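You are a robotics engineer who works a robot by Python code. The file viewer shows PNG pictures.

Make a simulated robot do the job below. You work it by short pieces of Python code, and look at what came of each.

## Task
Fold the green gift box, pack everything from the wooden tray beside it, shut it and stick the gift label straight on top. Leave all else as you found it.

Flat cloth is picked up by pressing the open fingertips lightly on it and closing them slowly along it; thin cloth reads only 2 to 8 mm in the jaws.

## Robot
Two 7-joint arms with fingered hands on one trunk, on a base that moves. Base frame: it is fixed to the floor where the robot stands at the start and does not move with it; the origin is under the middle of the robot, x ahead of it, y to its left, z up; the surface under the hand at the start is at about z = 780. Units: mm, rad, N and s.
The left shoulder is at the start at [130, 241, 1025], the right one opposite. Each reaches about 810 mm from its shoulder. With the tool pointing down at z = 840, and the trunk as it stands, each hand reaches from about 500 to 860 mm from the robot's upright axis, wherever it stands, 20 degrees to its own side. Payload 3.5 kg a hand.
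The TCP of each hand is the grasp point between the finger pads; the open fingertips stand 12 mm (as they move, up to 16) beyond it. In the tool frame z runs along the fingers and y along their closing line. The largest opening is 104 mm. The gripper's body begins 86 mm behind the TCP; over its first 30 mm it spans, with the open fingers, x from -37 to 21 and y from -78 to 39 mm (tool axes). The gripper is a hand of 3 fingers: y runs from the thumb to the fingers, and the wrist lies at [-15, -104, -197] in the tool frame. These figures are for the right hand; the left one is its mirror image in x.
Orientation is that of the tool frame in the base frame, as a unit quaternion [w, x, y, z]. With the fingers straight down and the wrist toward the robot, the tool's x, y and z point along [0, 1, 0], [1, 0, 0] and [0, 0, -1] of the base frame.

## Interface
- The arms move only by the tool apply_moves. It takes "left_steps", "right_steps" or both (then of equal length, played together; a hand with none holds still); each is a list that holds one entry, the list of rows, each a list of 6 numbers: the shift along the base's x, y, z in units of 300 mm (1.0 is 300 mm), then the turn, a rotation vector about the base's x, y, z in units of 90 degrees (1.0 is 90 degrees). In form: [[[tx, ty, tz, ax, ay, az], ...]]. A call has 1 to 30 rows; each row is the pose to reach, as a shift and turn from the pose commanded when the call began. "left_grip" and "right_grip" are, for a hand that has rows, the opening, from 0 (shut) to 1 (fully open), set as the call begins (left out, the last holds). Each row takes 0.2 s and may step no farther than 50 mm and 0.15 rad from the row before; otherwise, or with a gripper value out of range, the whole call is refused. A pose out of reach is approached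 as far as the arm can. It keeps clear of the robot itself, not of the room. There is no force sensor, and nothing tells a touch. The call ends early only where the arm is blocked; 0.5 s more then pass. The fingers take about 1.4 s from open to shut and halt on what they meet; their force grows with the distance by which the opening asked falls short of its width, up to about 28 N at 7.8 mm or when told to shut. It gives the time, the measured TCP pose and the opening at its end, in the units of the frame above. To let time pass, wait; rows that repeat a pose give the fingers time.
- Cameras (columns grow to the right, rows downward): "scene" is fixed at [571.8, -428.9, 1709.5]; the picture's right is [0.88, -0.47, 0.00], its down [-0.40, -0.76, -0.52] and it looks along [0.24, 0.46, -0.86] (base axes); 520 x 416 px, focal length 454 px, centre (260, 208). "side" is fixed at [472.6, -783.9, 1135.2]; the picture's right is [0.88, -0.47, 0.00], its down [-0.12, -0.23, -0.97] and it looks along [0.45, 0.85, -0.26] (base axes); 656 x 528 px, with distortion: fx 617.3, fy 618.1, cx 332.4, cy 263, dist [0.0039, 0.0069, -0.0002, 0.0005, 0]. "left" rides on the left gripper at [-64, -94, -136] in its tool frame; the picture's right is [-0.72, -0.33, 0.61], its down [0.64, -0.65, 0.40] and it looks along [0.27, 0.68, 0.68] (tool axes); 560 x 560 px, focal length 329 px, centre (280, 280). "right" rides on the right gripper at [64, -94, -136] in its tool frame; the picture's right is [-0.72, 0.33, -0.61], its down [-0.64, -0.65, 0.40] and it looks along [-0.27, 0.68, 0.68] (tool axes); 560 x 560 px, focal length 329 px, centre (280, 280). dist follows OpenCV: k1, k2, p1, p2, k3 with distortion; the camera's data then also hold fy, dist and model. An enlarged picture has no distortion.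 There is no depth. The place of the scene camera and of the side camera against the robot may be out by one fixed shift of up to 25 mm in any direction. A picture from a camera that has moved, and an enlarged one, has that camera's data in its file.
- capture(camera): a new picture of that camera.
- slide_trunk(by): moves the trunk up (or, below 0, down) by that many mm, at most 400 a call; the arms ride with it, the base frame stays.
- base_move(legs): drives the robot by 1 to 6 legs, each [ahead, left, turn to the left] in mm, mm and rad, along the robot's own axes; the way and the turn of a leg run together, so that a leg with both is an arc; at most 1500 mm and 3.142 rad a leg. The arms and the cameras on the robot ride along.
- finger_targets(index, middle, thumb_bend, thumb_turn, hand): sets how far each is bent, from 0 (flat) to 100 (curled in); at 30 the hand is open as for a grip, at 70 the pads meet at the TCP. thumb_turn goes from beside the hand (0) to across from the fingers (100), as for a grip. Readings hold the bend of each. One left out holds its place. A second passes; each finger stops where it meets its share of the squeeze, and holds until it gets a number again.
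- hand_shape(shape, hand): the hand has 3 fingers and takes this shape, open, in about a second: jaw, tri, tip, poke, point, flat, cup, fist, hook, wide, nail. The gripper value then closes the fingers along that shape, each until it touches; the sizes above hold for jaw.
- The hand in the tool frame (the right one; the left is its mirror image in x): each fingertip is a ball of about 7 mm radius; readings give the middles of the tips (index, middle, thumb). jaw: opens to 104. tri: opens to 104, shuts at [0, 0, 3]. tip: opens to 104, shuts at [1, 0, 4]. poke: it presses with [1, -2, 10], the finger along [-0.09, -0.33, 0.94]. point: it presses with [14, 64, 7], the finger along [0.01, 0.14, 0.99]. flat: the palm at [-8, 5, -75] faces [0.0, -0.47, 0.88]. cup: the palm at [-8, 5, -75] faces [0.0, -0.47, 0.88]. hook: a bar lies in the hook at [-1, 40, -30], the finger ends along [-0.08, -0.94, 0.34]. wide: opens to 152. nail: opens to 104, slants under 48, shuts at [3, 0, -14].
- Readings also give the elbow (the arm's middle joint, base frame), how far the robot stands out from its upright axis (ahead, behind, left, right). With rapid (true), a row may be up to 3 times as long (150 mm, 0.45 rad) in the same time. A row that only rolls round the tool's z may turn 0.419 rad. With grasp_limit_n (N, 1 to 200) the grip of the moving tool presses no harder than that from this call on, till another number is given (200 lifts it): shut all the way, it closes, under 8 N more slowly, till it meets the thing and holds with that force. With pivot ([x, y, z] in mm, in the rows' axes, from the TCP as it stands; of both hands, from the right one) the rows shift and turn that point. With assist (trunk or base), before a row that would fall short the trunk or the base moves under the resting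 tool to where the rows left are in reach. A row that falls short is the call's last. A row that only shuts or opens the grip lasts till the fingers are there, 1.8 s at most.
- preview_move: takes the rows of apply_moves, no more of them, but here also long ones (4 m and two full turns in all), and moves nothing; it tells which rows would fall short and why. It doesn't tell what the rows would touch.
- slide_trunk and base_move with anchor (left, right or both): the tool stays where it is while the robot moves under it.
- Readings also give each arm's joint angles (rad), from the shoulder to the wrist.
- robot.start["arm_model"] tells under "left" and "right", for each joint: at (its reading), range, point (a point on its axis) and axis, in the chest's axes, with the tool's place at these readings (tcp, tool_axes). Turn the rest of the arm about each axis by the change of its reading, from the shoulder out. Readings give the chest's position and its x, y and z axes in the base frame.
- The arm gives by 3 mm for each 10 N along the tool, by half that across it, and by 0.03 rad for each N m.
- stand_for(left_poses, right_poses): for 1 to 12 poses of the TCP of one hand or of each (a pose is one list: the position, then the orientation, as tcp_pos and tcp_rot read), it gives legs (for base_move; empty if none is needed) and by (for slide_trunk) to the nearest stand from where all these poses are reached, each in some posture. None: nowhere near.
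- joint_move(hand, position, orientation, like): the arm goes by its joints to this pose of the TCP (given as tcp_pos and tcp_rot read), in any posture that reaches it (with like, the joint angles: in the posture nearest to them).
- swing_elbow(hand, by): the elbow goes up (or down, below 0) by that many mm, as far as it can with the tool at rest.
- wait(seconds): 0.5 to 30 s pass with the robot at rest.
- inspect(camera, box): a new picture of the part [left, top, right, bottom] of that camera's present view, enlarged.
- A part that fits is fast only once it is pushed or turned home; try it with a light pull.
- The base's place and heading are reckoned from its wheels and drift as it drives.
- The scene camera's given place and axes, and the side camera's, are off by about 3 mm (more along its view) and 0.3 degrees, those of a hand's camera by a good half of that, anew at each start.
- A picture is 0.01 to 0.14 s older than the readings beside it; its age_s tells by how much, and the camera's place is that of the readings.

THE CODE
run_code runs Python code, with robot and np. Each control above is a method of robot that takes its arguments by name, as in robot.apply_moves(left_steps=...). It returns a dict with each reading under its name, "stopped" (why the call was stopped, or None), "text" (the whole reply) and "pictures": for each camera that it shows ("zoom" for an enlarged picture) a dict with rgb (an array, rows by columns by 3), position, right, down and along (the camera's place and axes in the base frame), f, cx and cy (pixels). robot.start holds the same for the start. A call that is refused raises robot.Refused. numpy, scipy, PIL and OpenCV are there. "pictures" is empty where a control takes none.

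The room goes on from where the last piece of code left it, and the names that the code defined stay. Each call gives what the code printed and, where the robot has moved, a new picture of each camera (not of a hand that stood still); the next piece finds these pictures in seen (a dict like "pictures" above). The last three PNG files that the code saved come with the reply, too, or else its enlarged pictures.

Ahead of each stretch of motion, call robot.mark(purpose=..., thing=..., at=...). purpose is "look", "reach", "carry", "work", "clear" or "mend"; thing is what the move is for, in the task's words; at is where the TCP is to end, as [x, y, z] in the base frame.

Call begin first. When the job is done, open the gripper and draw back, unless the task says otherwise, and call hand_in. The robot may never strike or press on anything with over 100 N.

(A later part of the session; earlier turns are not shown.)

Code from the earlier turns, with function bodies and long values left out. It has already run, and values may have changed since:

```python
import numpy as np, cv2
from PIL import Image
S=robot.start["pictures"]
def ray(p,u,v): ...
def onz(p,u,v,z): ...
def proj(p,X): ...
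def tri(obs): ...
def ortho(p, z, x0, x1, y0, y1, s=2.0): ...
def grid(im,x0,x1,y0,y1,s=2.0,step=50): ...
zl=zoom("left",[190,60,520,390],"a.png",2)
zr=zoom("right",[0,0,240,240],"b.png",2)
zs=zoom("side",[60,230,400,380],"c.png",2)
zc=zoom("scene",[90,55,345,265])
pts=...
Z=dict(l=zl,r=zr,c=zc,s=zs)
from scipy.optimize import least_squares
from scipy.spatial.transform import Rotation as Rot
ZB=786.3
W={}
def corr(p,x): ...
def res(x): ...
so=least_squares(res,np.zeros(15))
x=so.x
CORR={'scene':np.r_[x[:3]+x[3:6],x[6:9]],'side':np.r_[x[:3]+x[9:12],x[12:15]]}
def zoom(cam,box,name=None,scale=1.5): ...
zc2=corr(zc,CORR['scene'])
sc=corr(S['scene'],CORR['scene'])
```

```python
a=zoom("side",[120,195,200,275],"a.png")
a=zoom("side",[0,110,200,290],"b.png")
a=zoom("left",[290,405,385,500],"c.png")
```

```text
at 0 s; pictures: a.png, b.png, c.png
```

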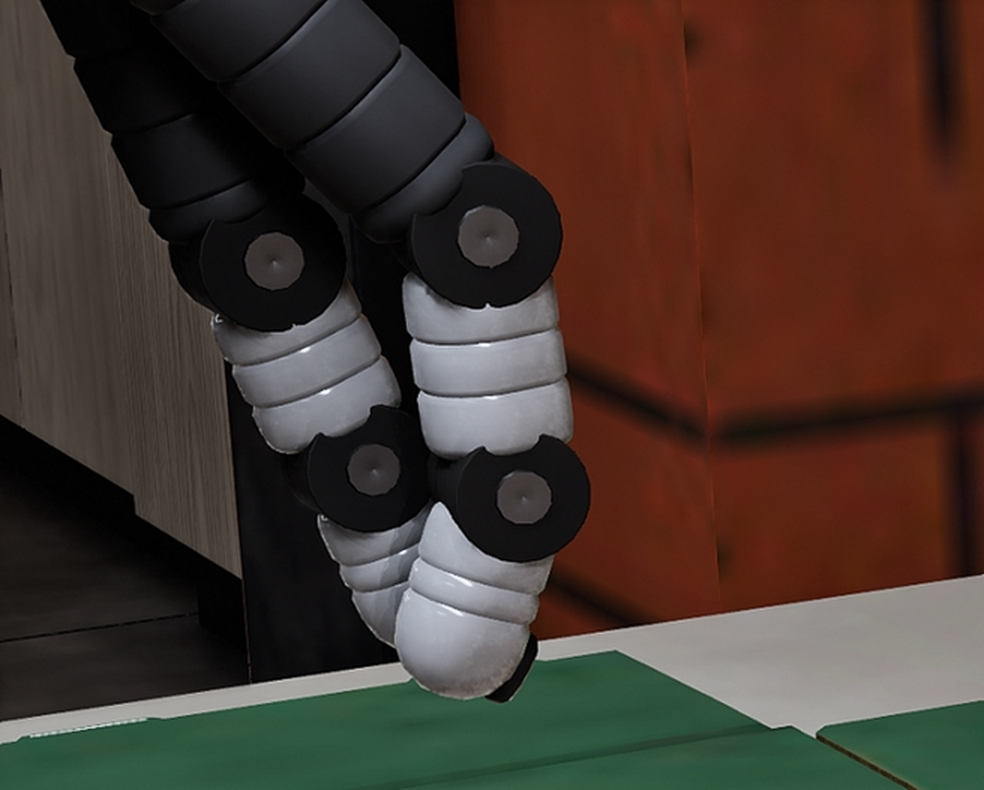

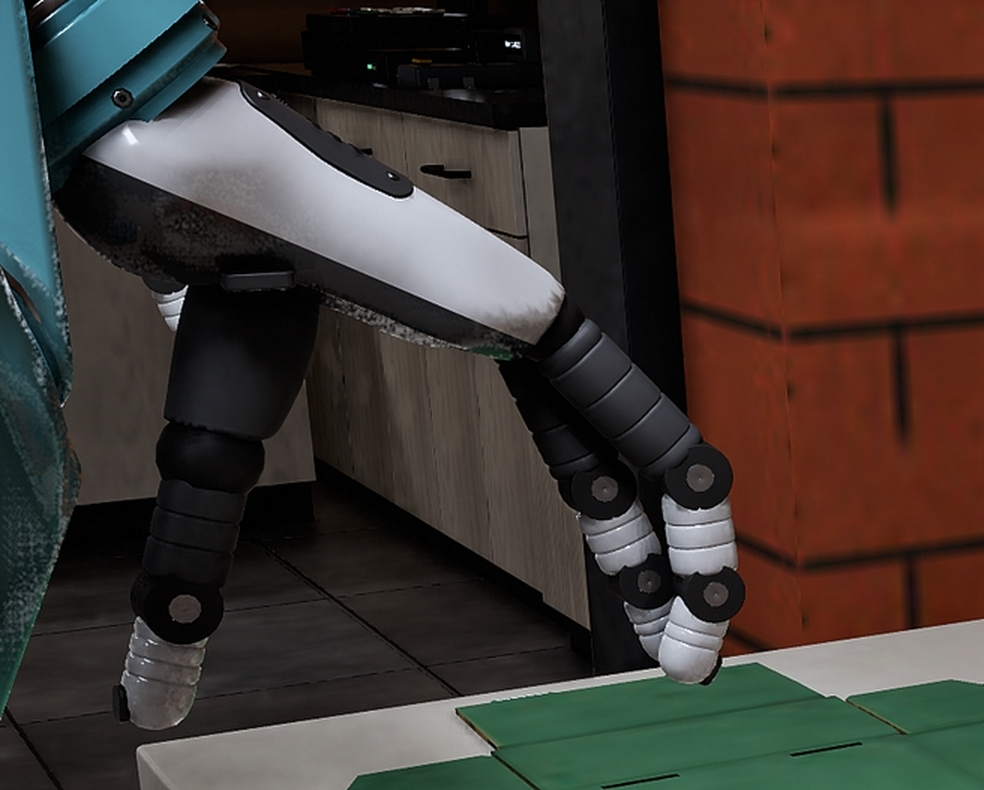

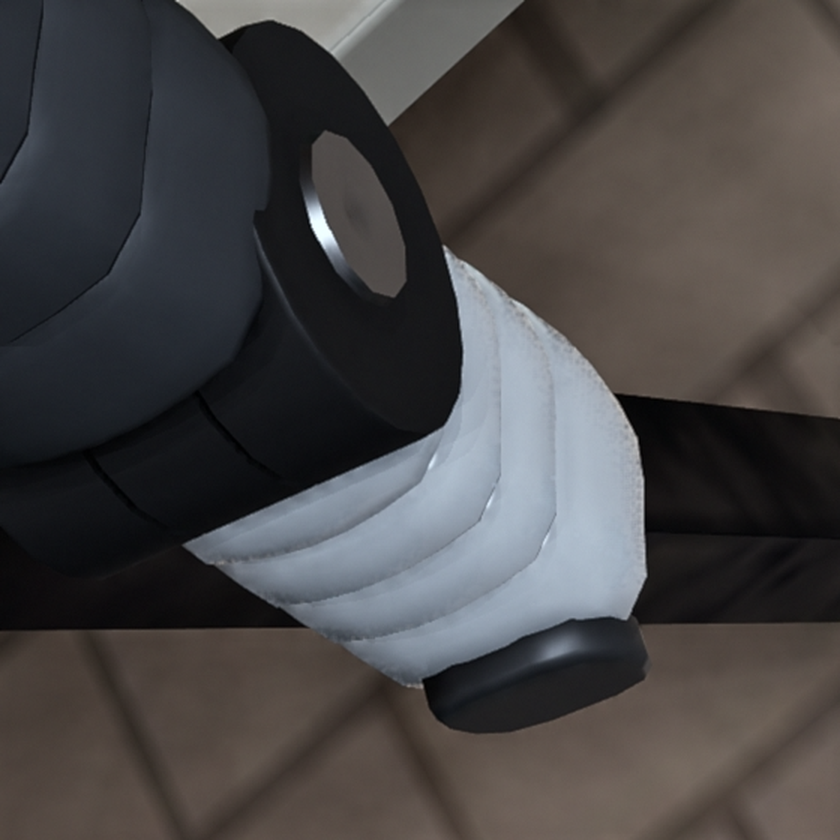

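```python
a=zoom("left",[200,215,295,310],"a.png")
a=zoom("side",[70,280,180,368],"b.png")
a=zoom("side",[290,245,400,333],"c.png")
```

```text
at 0 s; pictures: a.png, b.png, c.png
```

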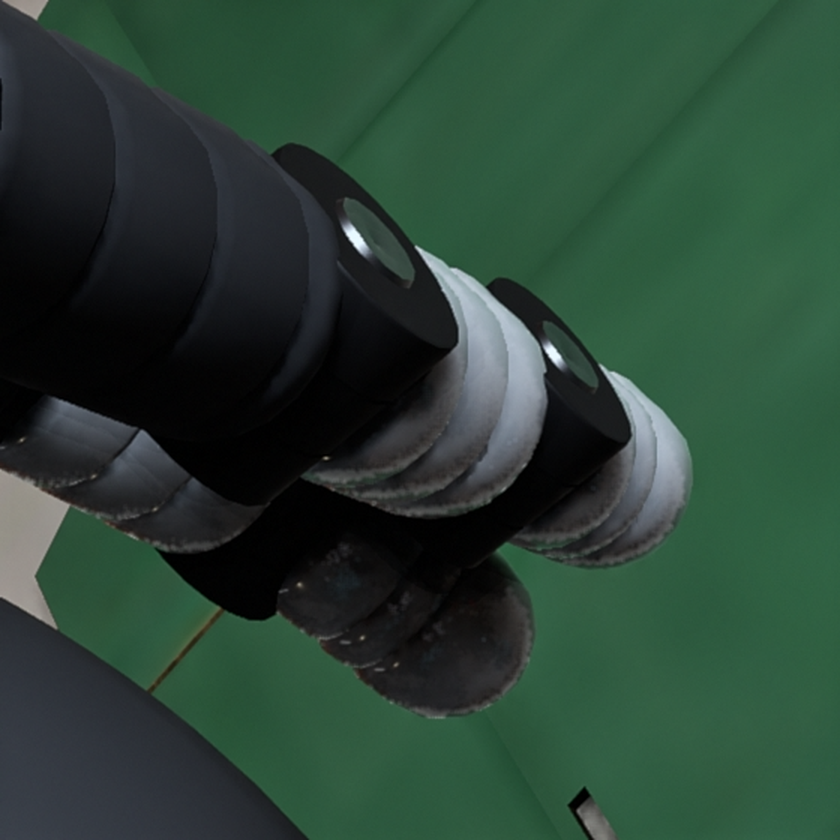

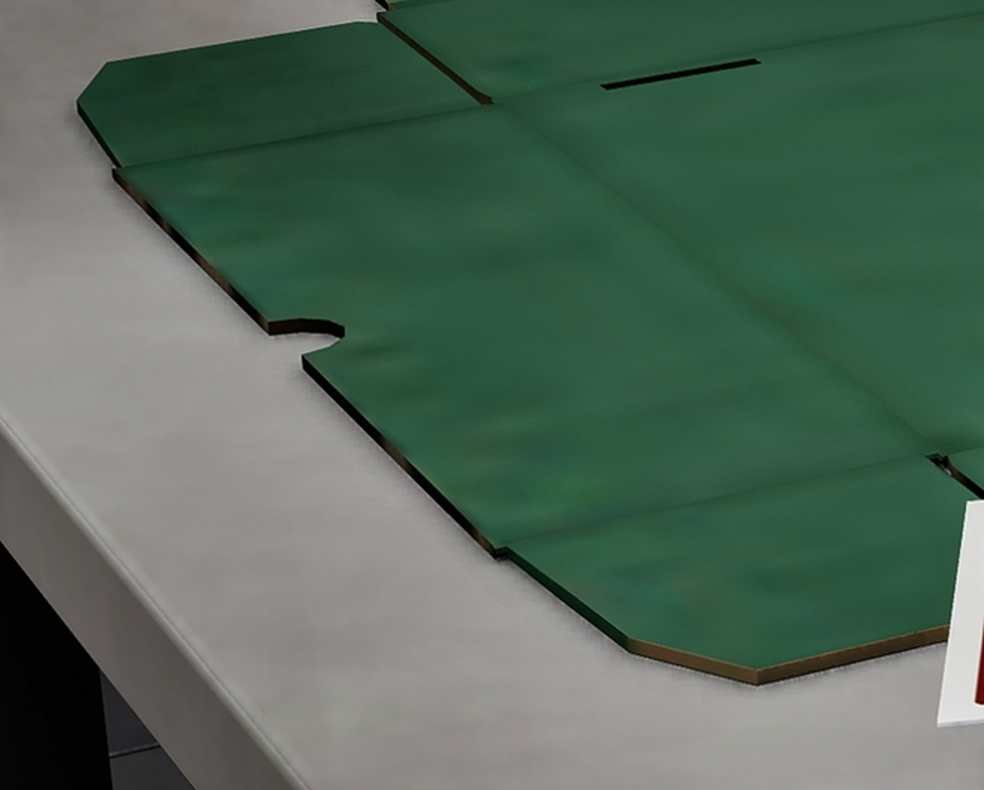

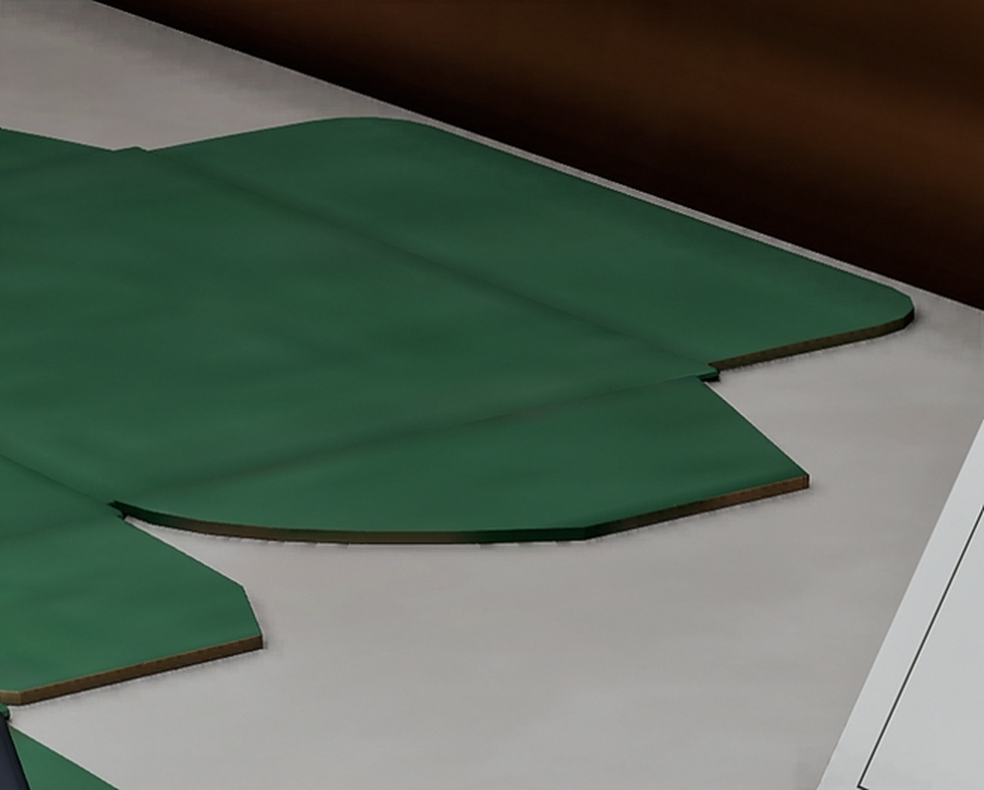

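```python
def Rz(a): return Rot.from_rotvec([0,0,a]).as_matrix()
class Fr:
    def __init__(s,x,y,a,z=783.3): s.o=np.array([x,y,z],float); s.a=a; s.R=Rz(a)
    def w(s,p): return np.asarray(p,float)@s.R.T+s.o
    def l(s,P): return (np.asarray(P,float)-s.o)@s.R
B=Fr(747,291,np.radians(7.4))
def orthoF(p,F,w,u0,u1,v0,v1,s=2.0,step=50,name=None):
    xs=np.arange(u1,u0,-1/s);ys=np.arange(v1,v0,-1/s)
    X,Y=np.meshgrid(xs,ys,indexing='ij')
    uv=proj(p,F.w(np.stack([X,Y,np.full_like(X,w)],-1))).astype(np.float32)
    im=cv2.remap(p['rgb'],uv[...,0]-0.5,uv[...,1]-0.5,cv2.INTER_CUBIC)
    im=grid(im,u0,u1,v0,v1,s,step)
    if name: Image.fromarray(im).save(name)
    return im
orthoF(zc2,B,3,-220,420,-340,340,2,20,'a.png')
orthoF(zr,B,3,-170,200,-310,-40,3.5,10,'b.png')
a=zoom('scene',[0,200,260,416],'c.png')
# hand skeleton from side zoom
zh=zoom("side",[0,110,200,290])
def qR(q): return Rot.from_quat([q[1],q[2],q[3],q[0]]).as_matrix()
def Rq(R):
    q=Rot.from_matrix(R).as_quat(); return [float(q[3]),float(q[0]),float(q[1]),float(q[2])]
P0=np.array(robot.start['right_tcp_pos']);R0=qR(robot.start['right_tcp_rot'])
def on_tool_x(p,u,v,x,P0,R0):
    o,d=ray(p,u,v);o=R0.T@(o-P0);d=R0.T@d
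    return o+d*(x-o[0])/d[0]
for n,(u,v,x) in dict(tipM=(688,657,-11),dipM=(717,594,-19),pipM=(702,478,-22),mcpM=(553,322,-15),dipI=(646,580,0),pipI=(604,488,0),tipT=(158,698,0),ipT=(183,608,-9),mpT=(210,450,0),baseT=(255,295,0),back=(245,82,-20),palm=(320,295,-20),palm2=(520,360,-24),heel=(100,255,-20)).items():
    print(n,np.round(on_tool_x(zh,u/1.5,v/1.5,x,P0,R0),1))
```

```text
tipM [-11.   60.    0.4]
dipM [-19.   66.4 -16.6]
pipM [-22.   64.2 -46.1]
mcpM [-15.   34.  -84.6]
dipI [  0.   53.4 -17.6]
pipI [  0.   45.1 -41.5]
tipT [  0.  -58.3  -1.6]
ipT [ -9.  -51.1 -24.1]
mpT [  0.  -41.2 -58.2]
baseT [  0.  -28.1 -92.8]
back [ -20.   -26.7 -141. ]
palm [-20.  -16.2 -94.3]
palm2 [-24.   24.5 -77.5]
heel [ -20.   -59.1 -105.4]
at 0 s; pictures: a.png, b.png, c.png
```

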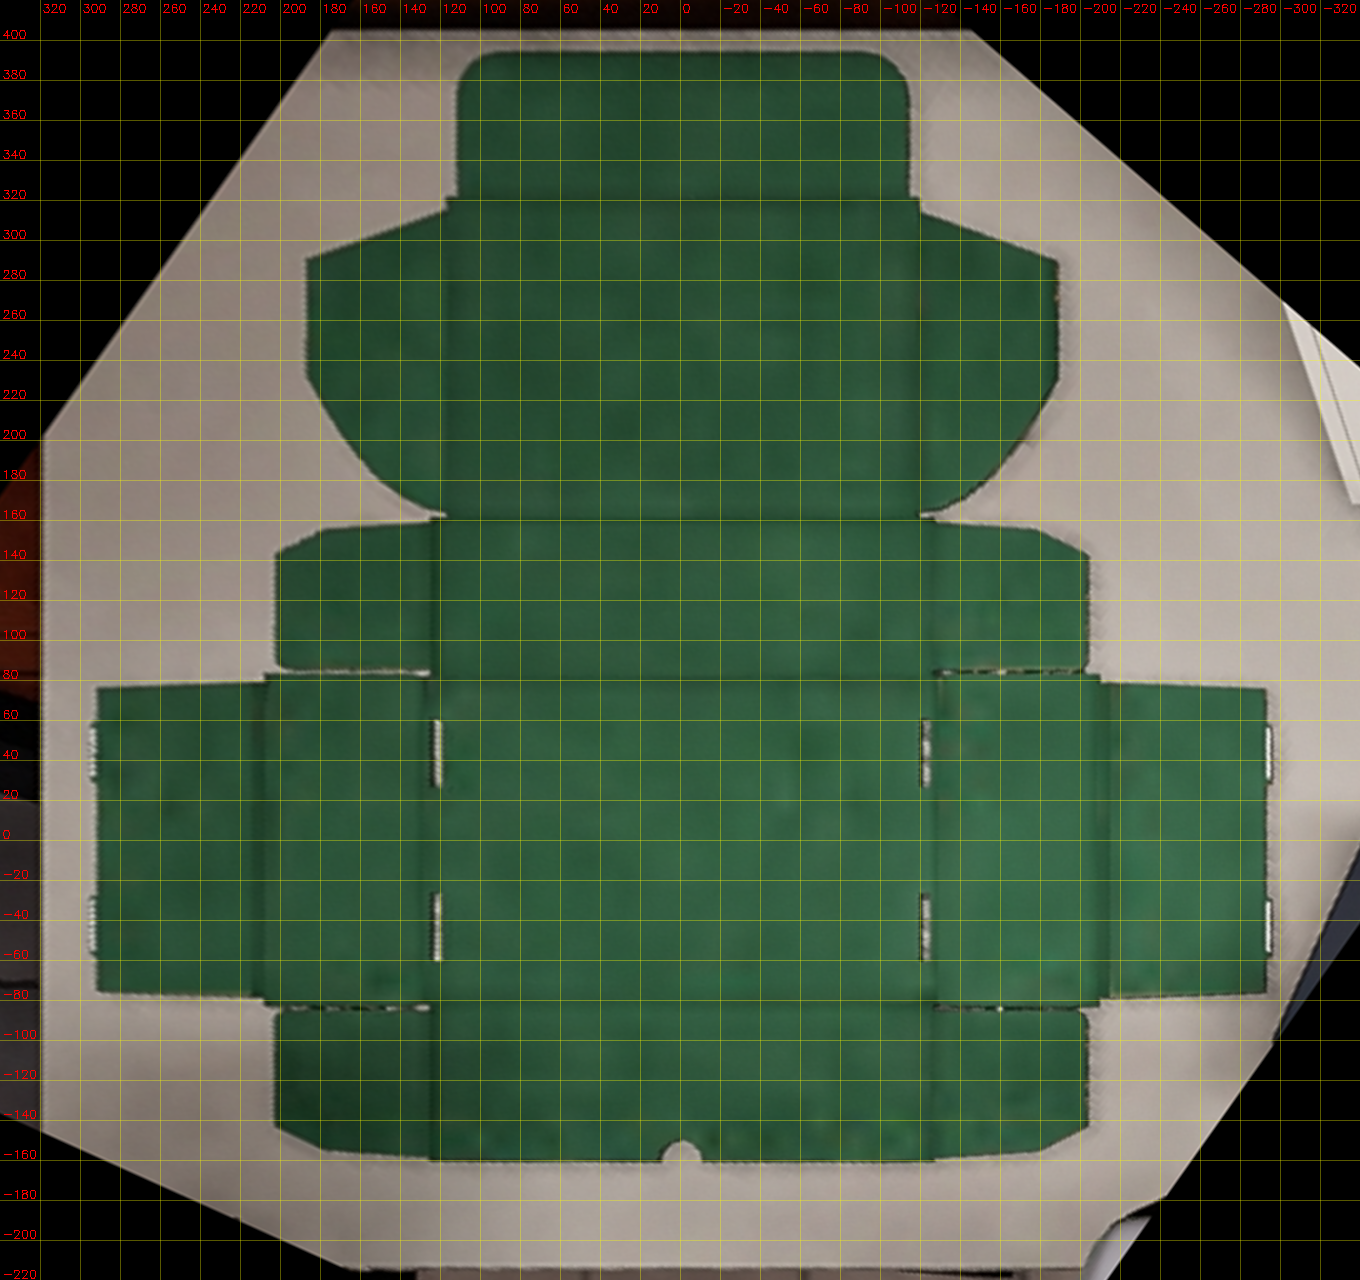

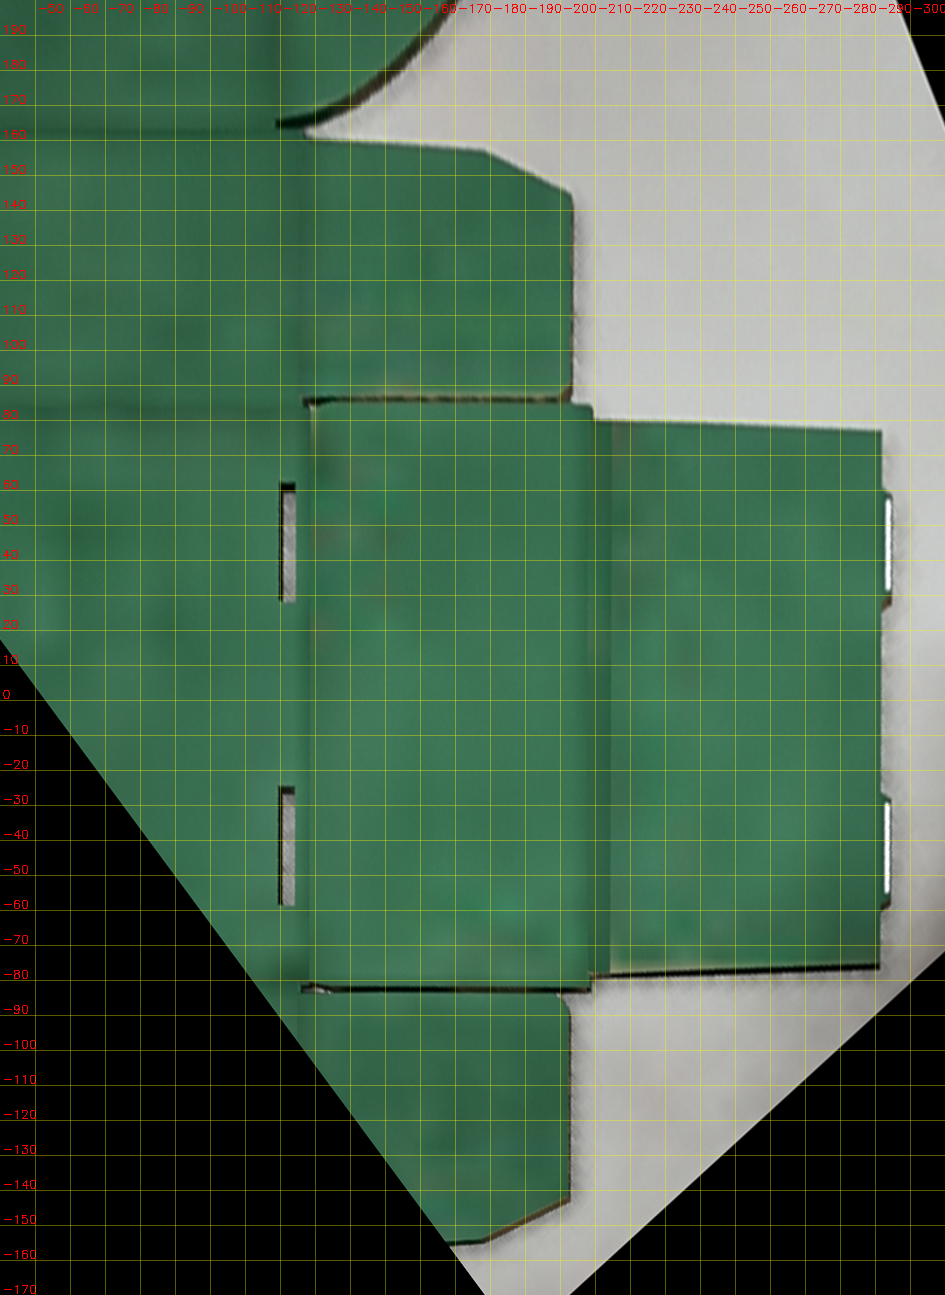

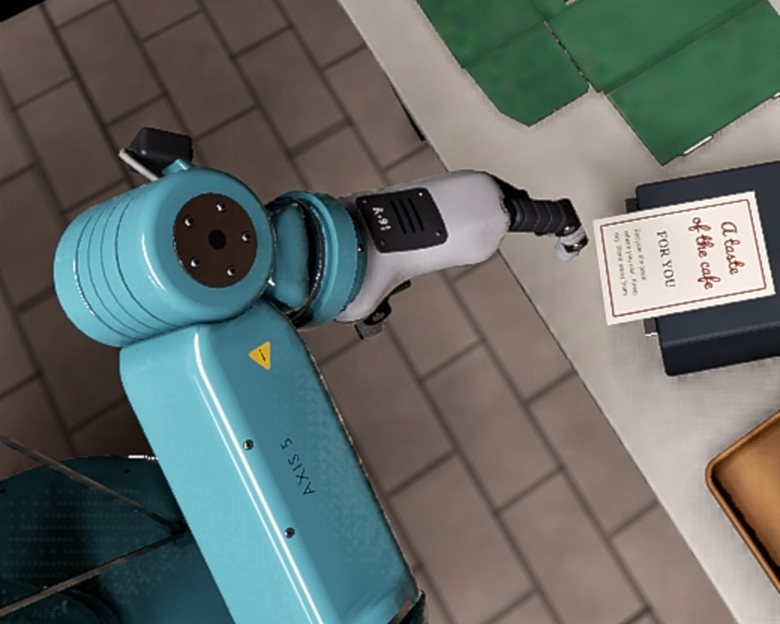

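```python
AM=robot.start['arm_model']
def rv(v): return Rot.from_rotvec(v).as_matrix()
def axR(a,t):
    K=np.array([[0,-a[2],a[1]],[a[2],0,-a[0]],[-a[1],a[0],0]]);return np.eye(3)+np.sin(t)*K+(1-np.cos(t))*K@K
ARM={}
for h in('left','right'):
    m=AM[h];T=np.array(m['tool_axes']).T;U,_,Vt=np.linalg.svd(T)
    ax=np.array(m['axis']);ax/=np.linalg.norm(ax,axis=1)[:,None]
    ARM[h]=dict(at=np.array(m['at']),rg=np.array(m['range']),p=np.array(m['point']),a=ax,tcp=np.array(m['tcp']),T=U@Vt)
def fk(h,q,ch):
    m=ARM[h];R=ch[1].copy();t=ch[0].copy();ps=[];As=[]
    for i in range(7):
        ps.append(R@m['p'][i]+t);As.append(R@m['a'][i])
        Ri=axR(m['a'][i],q[i]-m['at'][i]);t=t+R@(m['p'][i]-Ri@m['p'][i]);R=R@Ri
    return R@m['tcp']+t,R@m['T'],np.array(ps),np.array(As)
def chest(r): return np.array(r['chest position'],float),np.array(r['chest axes'],float).T
def ik(h,P,R,ch,q0,it=60,null=0.05):
    m=ARM[h];q=np.array(q0,float);lo=m['rg'][:,0]+0.02;hi=m['rg'][:,1]-0.02;mid=(lo+hi)/2
    for k in range(it):
        p,Rr,ps,As=fk(h,q,ch)
        e=np.r_[(P-p)/300,Rot.from_matrix(R@Rr.T).as_rotvec()]
        J=np.vstack([np.cross(As,p-ps).T/300,As.T])
        n=np.linalg.norm(e)
        if n<1e-4 and k>8: break
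        if n>0.4:e=e*0.4/n
        w=np.ones(7)
        for _ in range(3):
            Jw=J*w;Ji=Jw.T@np.linalg.inv(Jw@Jw.T+1e-3*np.eye(6))
            s=(q-mid)/((hi-lo)/2);g=-null*4*s**5*(k<it-15)
            dq=w*(Ji@e+(np.eye(7)-Ji@Jw)@g)
            bad=((q+dq<lo)|(q+dq>hi))&(w>0)&((q<=lo+1e-6)|(q>=hi-1e-6))
            if not bad.any():break
            w[bad]=0
        q=np.clip(q+dq,lo,hi)
    p,Rr,ps,As=fk(h,q,ch)
    err=np.linalg.norm(P-p)+300*np.linalg.norm(Rot.from_matrix(R@Rr.T).as_rotvec())
    return q,err,ps
def ori(yaw,pitch=0,roll=0,F=None):
    # yaw: heading of tool y from the box's u; pitch>0 tips z toward +y; roll about y
    F=F or B
    Rd=np.array([[0,1,0],[1,0,0],[0,0,-1.]]).T
    return Rz(F.a+np.radians(yaw))@rv([0,-np.radians(pitch),0])@rv([np.radians(roll),0,0])@Rd
st=robot.start
for h in('left','right'):
    p,R,ps,As=fk(h,st[h+'_joint angles'],chest(st));print(h,np.round(p,1),np.round(ps,0).tolist())
    print(np.round((ps[[3,4,5,6]]-p)@R,0), np.round(As[6]@R,2))
def mkchest(ush,z,pitch,v=0):
    R=Rz(B.a)@rv([0,np.radians(pitch),0]);o=B.w([ush,v,0]);o[2]=z
    return o,R
tests={
'front finger y180':('right',[-161,-50,8],ori(180,-20),[0,25,-5]),
'front finger y-150':('right',[-161,-50,8],ori(-150,-20),[0,25,-5]),
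'front thumb':('right',[-161,-50,8],ori(10,15),[0,-25,-5]),
'hold':('left',[0,50,8],ori(-60,0),[0,0,4]),
'wing finger':('right',[260,-188,8],ori(-90,-20,0),[0,25,-5]),
'wing finger roll':('right',[260,-188,8],ori(-70,-20,25),[0,25,-5]),
'wing thumb':('right',[260,-188,8],ori(70,15,0),[0,-25,-5]),
'side finger':('right',[40,-293,8],ori(-90,-20),[0,25,-5]),
'side thumb':('right',[40,-293,8],ori(80,15),[0,-25,-5]),
'inner':('right',[0,-110,30],ori(0,0),[0,0,4]),
}
rng=np.random.default_rng(0)
for ush,z,pt in[(-480,1030,18),(-420,1030,18),(-480,1200,5),(-420,1200,5),(-380,1250,5)]:
    ch=mkchest(ush,z,pt);print('---',ush,z,pt)
    for k,(h,tp,R,tl) in tests.items():
        P=B.w(tp)-R@np.array(tl,float);best=None
        for t in range(6):
            q0=ARM[h]['at']+(rng.normal(size=7)*[.4,.4,.4,.3,.5,.3,1.5] if t else 0);q0=np.clip(q0,ARM[h]['rg'][:,0]+.05,ARM[h]['rg'][:,1]-.05)
            q,e,ps=ik(h,P,R,ch,q0)
            mg=np.min(np.minimum(q-ARM[h]['rg'][:,0],ARM[h]['rg'][:,1]-q))
            sc=e-10*mg
            if best is None or sc<best[0]:best=(sc,q,e,mg,ps)
        print(k.ljust(20),round(best[2],1),round(best[3],2),np.round(best[1],2),np.round(B.l(best[4][3])))
```

```text
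left [475.6 295.5 991. ] [[131.0, 172.0, 1024.0], [131.0, 239.0, 1024.0], [174.0, 317.0, 1007.0], [294.0, 492.0, 990.0], [334.0, 444.0, 1059.0], [371.0, 311.0, 1188.0], [404.0, 311.0, 1144.0]]
[[ 196. -181.    2.]
 [ 149. -141.  -68.]
 [  15. -104. -197.]
 [  15.  -71. -153.]] [-0.  -0.6 -0.8]
right [ 549.1 -103.7  972.7] [[131.0, -175.0, 1024.0], [131.0, -242.0, 1024.0], [212.0, -281.0, 1017.0], [414.0, -350.0, 1016.0], [443.0, -278.0, 1068.0], [445.0, -118.0, 1170.0], [478.0, -119.0, 1126.0]]
[[-247. -135.  -43.]
 [-174. -106.  -95.]
 [ -15. -105. -197.]
 [ -15.  -71. -153.]] [0.  0.6 0.8]
--- -480 1030 18
front finger y180    0.0 0.44 [ 1.9   0.32 -1.61  1.78  1.87 -1.57 -1.69] [-166. -308.  243.]
front finger y-150   0.0 0.39 [ 1.97  0.24 -1.69  1.77  1.88 -1.62 -2.15] [-162. -284.  264.]
front thumb          0.0 0.04 [ 1.29  0.45 -1.37  2.48  0.19 -1.91  1.37] [-223. -346.   85.]
hold                 0.0 0.85 [ 1.55  0.54 -1.2   1.67  1.29 -1.13  0.  ] [-200.  372.  159.]
wing finger          149.4 0.02 [ 1.86 -0.12 -1.6   0.05  1.29 -1.4   1.78] [-165. -175.  234.]
wing finger roll     77.2 0.43 [ 1.46  0.02 -0.45  0.85  0.07 -1.53  1.7 ] [-175. -235.  140.]
wing thumb           132.9 0.02 [ 1.75  0.09  0.04  0.05  0.88 -1.14 -1.5 ] [-160. -269.  229.]
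side finger          0.0 0.35 [ 1.98  0.64 -1.76  1.37  1.45 -1.66  2.29] [-203. -398.  261.]
side thumb           0.0 0.82 [ 1.84  0.85 -1.75  1.06 -0.56  1.15  1.65] [-241. -448.  226.]
inner                0.0 0.57 [ 1.93  0.61 -1.65  1.94  0.94 -1.38  1.42] [-197. -389.  249.]
--- -420 1030 18
front finger y180    0.0 0.51 [ 2.13  0.31 -1.84  2.01 -1.13  1.29  1.56] [-112. -305.  305.]
front finger y-150   0.0 0.41 [ 1.94  0.25 -1.65  1.99  1.87 -1.6  -1.93] [-102. -287.  254.]
front thumb          42.4 0.02 [ 1.74  0.24 -1.81  2.49  0.49 -1.99  1.96] [-106. -284.  189.]
hold                 0.0 0.57 [ 1.68  0.66 -1.43  1.94  1.28 -1.02  0.25] [-151.  404.  193.]
wing finger          82.4 0.38 [ 1.9   0.08 -1.64  0.5   1.35 -1.63  1.99] [ -98. -235.  242.]
wing finger roll     0.0 0.64 [ 1.82  0.24 -1.55  0.8   1.11 -1.27  2.07] [-102. -284.  222.]
wing thumb           68.1 0.02 [ 1.75  0.11  0.71  0.05  0.24 -1.34 -1.48] [-103. -291.  222.]
side finger          0.0 0.33 [ 2.02  0.79 -1.78  1.7   1.46 -1.68  2.47] [-170. -435.  265.]
side thumb           0.0 0.73 [ 1.27  0.99 -0.86  1.44  2.04 -1.28 -1.16] [-239. -480.  149.]
inner                0.0 0.33 [ 1.87  0.66 -1.59  2.19  0.9  -1.53  1.55] [-145. -402.  237.]
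--- -480 1200 5
front finger y180    0.0 0.61 [ 1.31  0.27 -1.73  1.58  1.51 -1.4  -1.82] [-182. -293.  308.]
front finger y-150   85.3 0.02 [ 0.24 -0.38 -0.36  1.55 -0.37 -1.99  2.95] [-393. -119.  146.]
front thumb          0.0 0.4 [ 0.58  0.51 -1.42  2.11 -0.31 -1.41  1.33] [-326. -363.  173.]
hold                 0.0 0.87 [ 1.06  0.47 -1.35  1.42  1.16 -0.79 -0.17] [-224.  352.  262.]
wing finger          176.8 0.02 [ 1.38 -0.12 -1.69  0.05  1.33 -1.13  1.86] [-176. -177.  330.]
wing finger roll     74.6 0.27 [ 1.18 -0.13  0.16  0.3  -0.45 -0.94  1.59] [-181. -206.  301.]
wing thumb           177.0 0.02 [ 1.28  0.06  0.64  0.05  0.39 -0.95 -1.74] [-173. -275.  325.]
side finger          0.0 0.52 [ 1.26  0.54 -1.5   1.15  1.07 -1.49  2.24] [-207. -372.  312.]
side thumb           0.0 0.43 [ 1.04  0.48 -0.8   0.46  1.87 -1.36 -1.79] [-223. -362.  271.]
inner                0.0 0.76 [ 1.23  0.55 -1.64  1.75  0.5  -1.21  1.45] [-213. -374.  301.]
--- -420 1200 5
front finger y180    0.0 0.69 [ 1.35  0.29 -1.85  1.81  1.49 -1.3  -1.61] [-119. -301.  319.]
front finger y-150   89.8 0.02 [-0.06 -0.38 -0.46  1.84 -0.5  -1.99  2.9 ] [-415. -116.  139.]
front thumb          0.0 0.29 [ 0.2   0.47 -1.23  2.22 -0.55 -1.39  1.13] [-358. -354.  137.]
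hold                 0.0 0.81 [ 0.83  0.54 -1.15  1.7   0.91 -0.94 -0.05] [-207.  372.  222.]
wing finger          111.4 0.02 [ 1.36 -0.13 -1.53  0.05  1.17 -1.21  1.86] [-117. -173.  330.]
wing finger roll     9.4 0.09 [ 1.24 -0.12 -0.28  0.13 -0.12 -0.89  1.75] [-116. -197.  319.]
wing thumb           112.6 0.02 [ 1.26  0.11 -0.7   0.05  1.73 -1.   -1.73] [-114. -254.  318.]
side finger          0.0 0.48 [ 1.24  0.71 -1.56  1.51  1.07 -1.52  2.44] [-174. -416.  316.]
side thumb           0.0 0.83 [ 0.8   0.77 -0.85  1.08  1.99 -1.17 -1.56] [-235. -435.  252.]
inner                0.0 0.53 [ 1.07  0.62 -1.53  1.98  0.36 -1.39  1.47] [-181. -392.  270.]
--- -380 1250 5
front finger y180    0.0 0.68 [ 1.14  0.3  -1.82  1.82  1.28 -1.33 -1.56] [-106. -303.  312.]
front finger y-150   0.0 0.55 [ 1.15  0.21 -1.86  1.8   1.26 -1.45 -1.98] [-101. -277.  312.]
front thumb          0.0 0.41 [ 0.15  0.5  -1.36  2.1  -0.71 -1.33  1.31] [-337. -361.  188.]
hold                 0.0 0.78 [ 0.72  0.56 -1.22  1.73  0.78 -0.84  0.02] [-192.  378.  254.]
wing finger          86.9 0.02 [ 1.27 -0.14 -1.33  0.05  0.94 -1.16  1.89] [ -85. -172.  359.]
wing finger roll     0.0 0.48 [ 1.06  0.08 -1.01  0.53  0.44 -0.97  2.  ] [-102. -239.  307.]
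wing thumb           94.1 0.02 [ 1.16  0.09 -0.05  0.05  1.13 -1.   -1.82] [ -82. -267.  347.]
side finger          0.0 0.47 [ 0.98  0.74 -1.38  1.58  0.88 -1.54  2.46] [-167. -422.  318.]
side thumb           0.0 0.89 [ 0.62  0.77 -0.77  1.13  1.95 -1.12 -1.64] [-226. -437.  277.]
inner                0.0 0.53 [ 0.88  0.62 -1.52  1.99  0.17 -1.38  1.5 ] [-173. -392.  281.]
at 0 s; pictures: none, as the robot has not moved
```

```python
robot.mark(purpose="reach",thing="green gift box",at=[548,-100,1104])
st=robot.slide_trunk(by=130)
print(st['text'])
```

```text
time: 2.2
left_tcp_pos: [475.6, 296.8, 1121.9]
left_tcp_rot: [0.002, 0.708, 0.706, 0.0]
left_opening: 103.5
left_shape: jaw
left_bend: [30.0, 30.0, 30.0, 97.0]
left_fingertips: [[-6.4, 57.6, 2.9], [10.6, 58.8, 4.0], [-0.1, -58.7, 2.5]]
left_joint angles: [1.382, 0.939, -0.489, 2.096, 1.183, -1.963, 0.775]
left_elbow: [265.0, 474.2, 1115.2]
right_tcp_pos: [549.5, -102.2, 1102.8]
right_tcp_rot: [-0.002, 0.706, 0.708, -0.001]
right_opening: 103.5
right_shape: jaw
right_bend: [30.0, 30.0, 30.0, 97.0]
right_fingertips: [[5.6, 58.4, 2.9], [-10.9, 59.3, 4.0], [0.4, -59.2, 2.1]]
right_joint angles: [1.532, 0.326, -0.808, 1.777, 0.794, -2.007, 0.949]
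right_elbow: [368.6, -315.0, 1119.0]
trunk travel left (down, up): [-255.0, 499.0]
robot x, y, heading: [-2.0, -2.6, 0.004]
stands out: [625.0, 240.0, 554.0, 387.0]
chest position: [59.6, 0.0, 1162.4]
chest axes: [[0.9862, 0.0, -0.1655], [0.0, 1.0, 0.0001], [0.1655, -0.0001, 0.9862]]
at 2 s; pictures: scene, right, left, side
```

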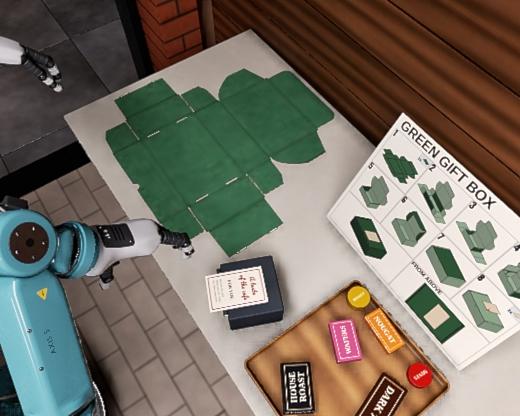

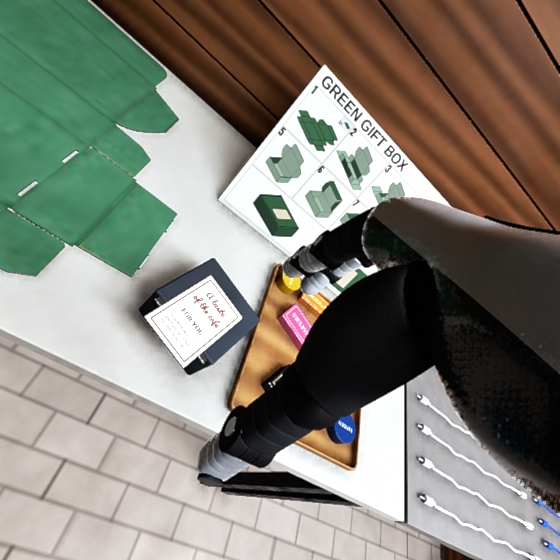

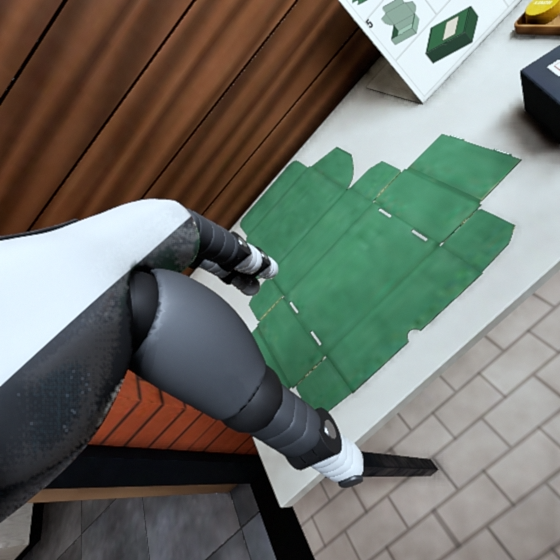

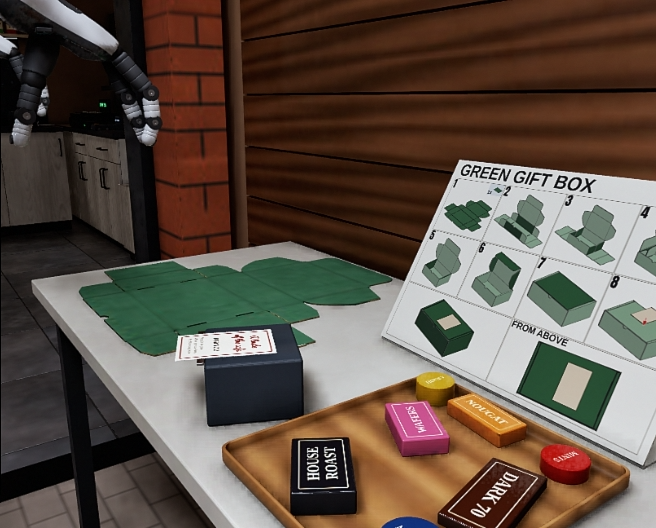

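```python
seen0=dict(seen)
x,y,hd=st['robot x, y, heading']
tg=B.w([-485,0,0]);dth=B.a-hd
d=Rz(-(hd+dth/2))@np.array([tg[0]-x,tg[1]-y,0])
robot.mark(purpose="reach",thing="green gift box",at=[824,200,1103])
st=robot.base_move(legs=[[float(d[0]),float(d[1]),float(dth)]])
print(tg,st['text'])
```

```text
[266.03948624 228.53413566 783.3       ] time: 4.4
left_tcp_pos: [705.7, 582.2, 1120.7]
left_tcp_rot: [0.003, 0.659, 0.752, -0.001]
left_opening: 103.5
left_shape: jaw
left_bend: [30.0, 30.0, 30.0, 97.0]
left_fingertips: [[-6.4, 57.6, 2.9], [10.6, 58.8, 4.0], [-0.1, -58.7, 2.5]]
left_joint angles: [1.384, 0.941, -0.487, 2.096, 1.185, -1.963, 0.775]
left_elbow: [471.6, 734.1, 1120.1]
right_tcp_pos: [830.8, 198.4, 1102.6]
right_tcp_rot: [-0.002, 0.658, 0.753, -0.002]
right_opening: 103.5
right_shape: jaw
right_bend: [30.0, 30.0, 30.0, 97.0]
right_fingertips: [[5.6, 58.4, 2.9], [-10.9, 59.3, 4.0], [0.4, -59.2, 2.1]]
right_joint angles: [1.536, 0.325, -0.808, 1.777, 0.796, -2.009, 0.951]
right_elbow: [684.1, -40.3, 1117.8]
trunk travel left (down, up): [-256.0, 498.0]
robot x, y, heading: [269.2, 223.5, 0.132]
stands out: [625.0, 240.0, 555.0, 386.0]
chest position: [332.9, 234.9, 1162.6]
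chest axes: [[0.9775, 0.1299, -0.1663], [-0.1319, 0.9913, -0.0009], [0.1647, 0.0229, 0.9861]]
at 4 s; pictures: scene, right, left, side
```

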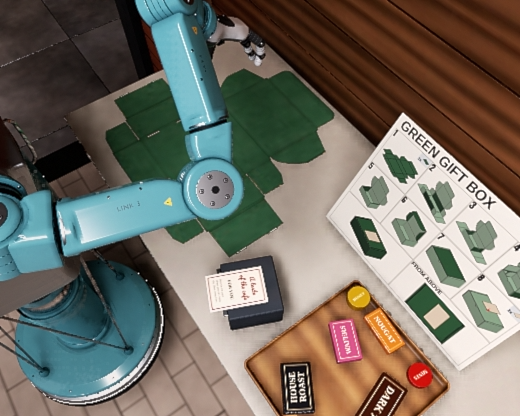

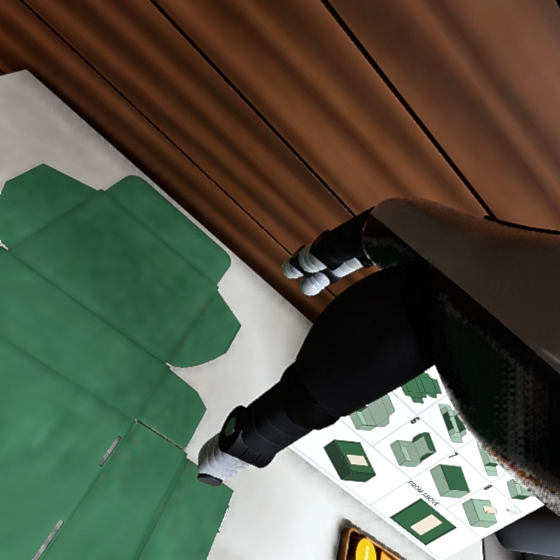

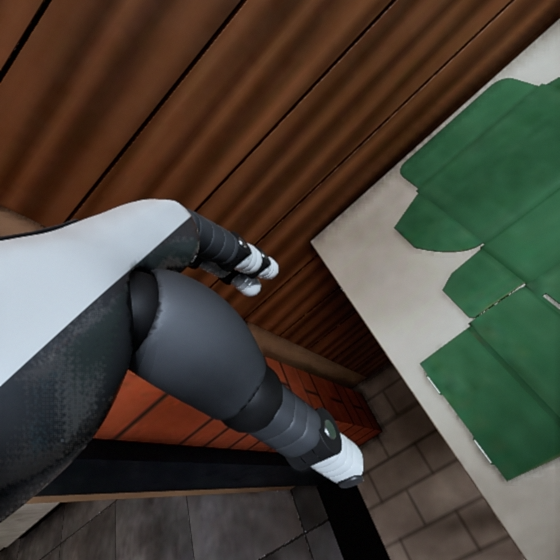

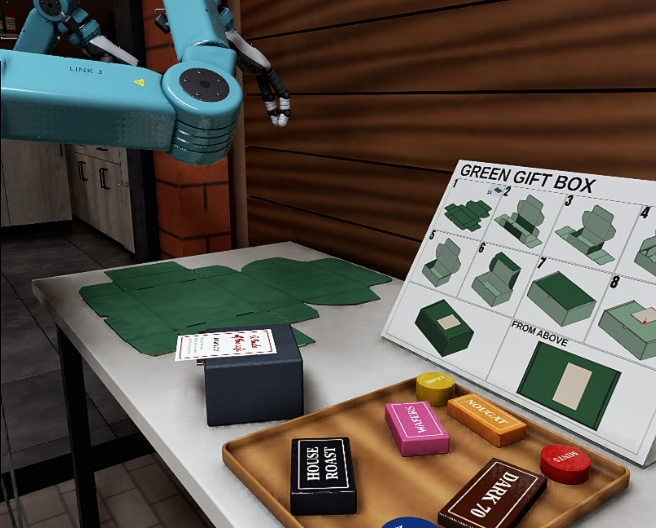

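```python
B0=Fr(747,291,np.radians(7.4)); o=B0.w([0,-1,0]); B=Fr(o[0],o[1],B0.a)
TH=3.0
def H(R=None,t=None):
    M=np.eye(4)
    if R is not None:M[:3,:3]=R
    if t is not None:M[:3,3]=t
    return M
def hinge(p,a,deg):
    R=axR(np.array(a,float),np.radians(deg));p=np.array(p,float);return H(R,p-R@p)
A0=dict(F=0,Bk=0,L=0,T=0,eFL=0,eFR=0,eBL=0,eBR=0,wL=0,wR=0,oL=0,oR=0,sL=0,sR=0,iL=0,iR=0)
def panels(A,wz=1.5):
    A={**A0,**A};P={}
    def add(n,M,poly): P[n]=(np.c_[np.array(poly,float),np.full(len(poly),wz),np.ones(len(poly))]@M.T)[:,:3]
    I=np.eye(4)
    add('base',I,[(-81.5,-127),(81.5,-127),(81.5,127),(-81.5,127)])
    MF=hinge([-81.5,0,1.5],[0,1,0],A['F']);add('F',MF,[(-81.5,-126),(-161,-126),(-161,-10),(-153,-7),(-150,0),(-153,7),(-161,10),(-161,126),(-81.5,126)])
    MB=hinge([81.5,0,1.5],[0,-1,0],A['Bk']);add('Bk',MB,[(81.5,-126),(161.5,-126),(161.5,126),(81.5,126)])
    ML=MB@hinge([161.5,0,1.5],[0,-1,0],A['L']);add('L',ML,[(161.5,-118),(321,-118),(321,118),(161.5,118)])
    MT=ML@hinge([320,0,1.5],[0,-1,0],A['T']);add('T',MT,[(320,-113),(375,-113),(389,-107),(394,-94),(394,94),(389,107),(375,113),(320,113)])
    for s,c in((1,'L'),(-1,'R')):
        m=lambda L:[(u,s*v) for u,v in L]
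        add('eF'+c,MF@hinge([0,s*124.5,1.5],[s,0,0],A['eF'+c]),m([(-85,124.5),(-85,199),(-89,203),(-143,203),(-155,179),(-159,124.5)]))
        add('eB'+c,MB@hinge([0,s*124.5,1.5],[s,0,0],A['eB'+c]),m([(85,124.5),(85,199),(89,203),(143,203),(155,179),(159,124.5)]))
        add('w'+c,ML@hinge([0,s*117,1.5],[s,0,0],A['w'+c]),m([(164,117),(167,134),(178,151),(200,170),(231,188),(290,188),(315,117)]))
        MO=hinge([0,s*127.5,1.5],[s,0,0],A['o'+c]);add('o'+c,MO,m([(-83,127.5),(-83,208),(83,208),(83,127.5)]))
        MS=MO@hinge([0,s*207.5,1.5],[s,0,0],A['s'+c]);MI=MS@hinge([0,s*213.5,1.5],[s,0,0],A['i'+c])
        add('i'+c,MI,m([(-79,213.5),(-76,291.5),(-58,291.5),(-57,294.5),(-29,294.5),(-28,291.5),(28,291.5),(29,294.5),(57,294.5),(58,291.5),(76,291.5),(79,213.5)]))
        for k in(1,-1): add('slot'+c+str(k),I,m([(k*27,119.3),(k*27,123.5),(k*60,123.5),(k*60,119.3)]))
    return P
def overlay(p,A,F=None,name='a.png',scale=2,wz=1.5,extra=None,only=None):
    F=F or B
    im=cv2.resize(p['rgb'],None,fx=scale,fy=scale,interpolation=cv2.INTER_CUBIC);ov=im.copy()
    for n,poly in panels(A,wz).items():
        if only and n not in only: continue
        Wd=F.w(poly)
        if ((Wd-p['position'])@p['along']).min()<20: continue
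        uv=proj(p,Wd)*scale
        cv2.polylines(ov,[np.round(uv*16).astype(np.int32)],True,(255,60,255),1,cv2.LINE_AA,4)
    for X in (extra if extra is not None else []):
        uv=proj(p,X)*scale;cv2.circle(ov,(int(uv[0]),int(uv[1])),3,(255,255,0),1)
    im=cv2.addWeighted(ov,.7,im,.3,0)
    if name: Image.fromarray(im).save(name)
    return im
pr=zoom('right',[0,150,400,550]);pl=zoom('left',[300,60,560,500])
overlay(pr,{},wz=3,name='a.png');overlay(pl,{},wz=3,name='b.png');
```

```text
at 4 s; pictures: a.png, b.png
```

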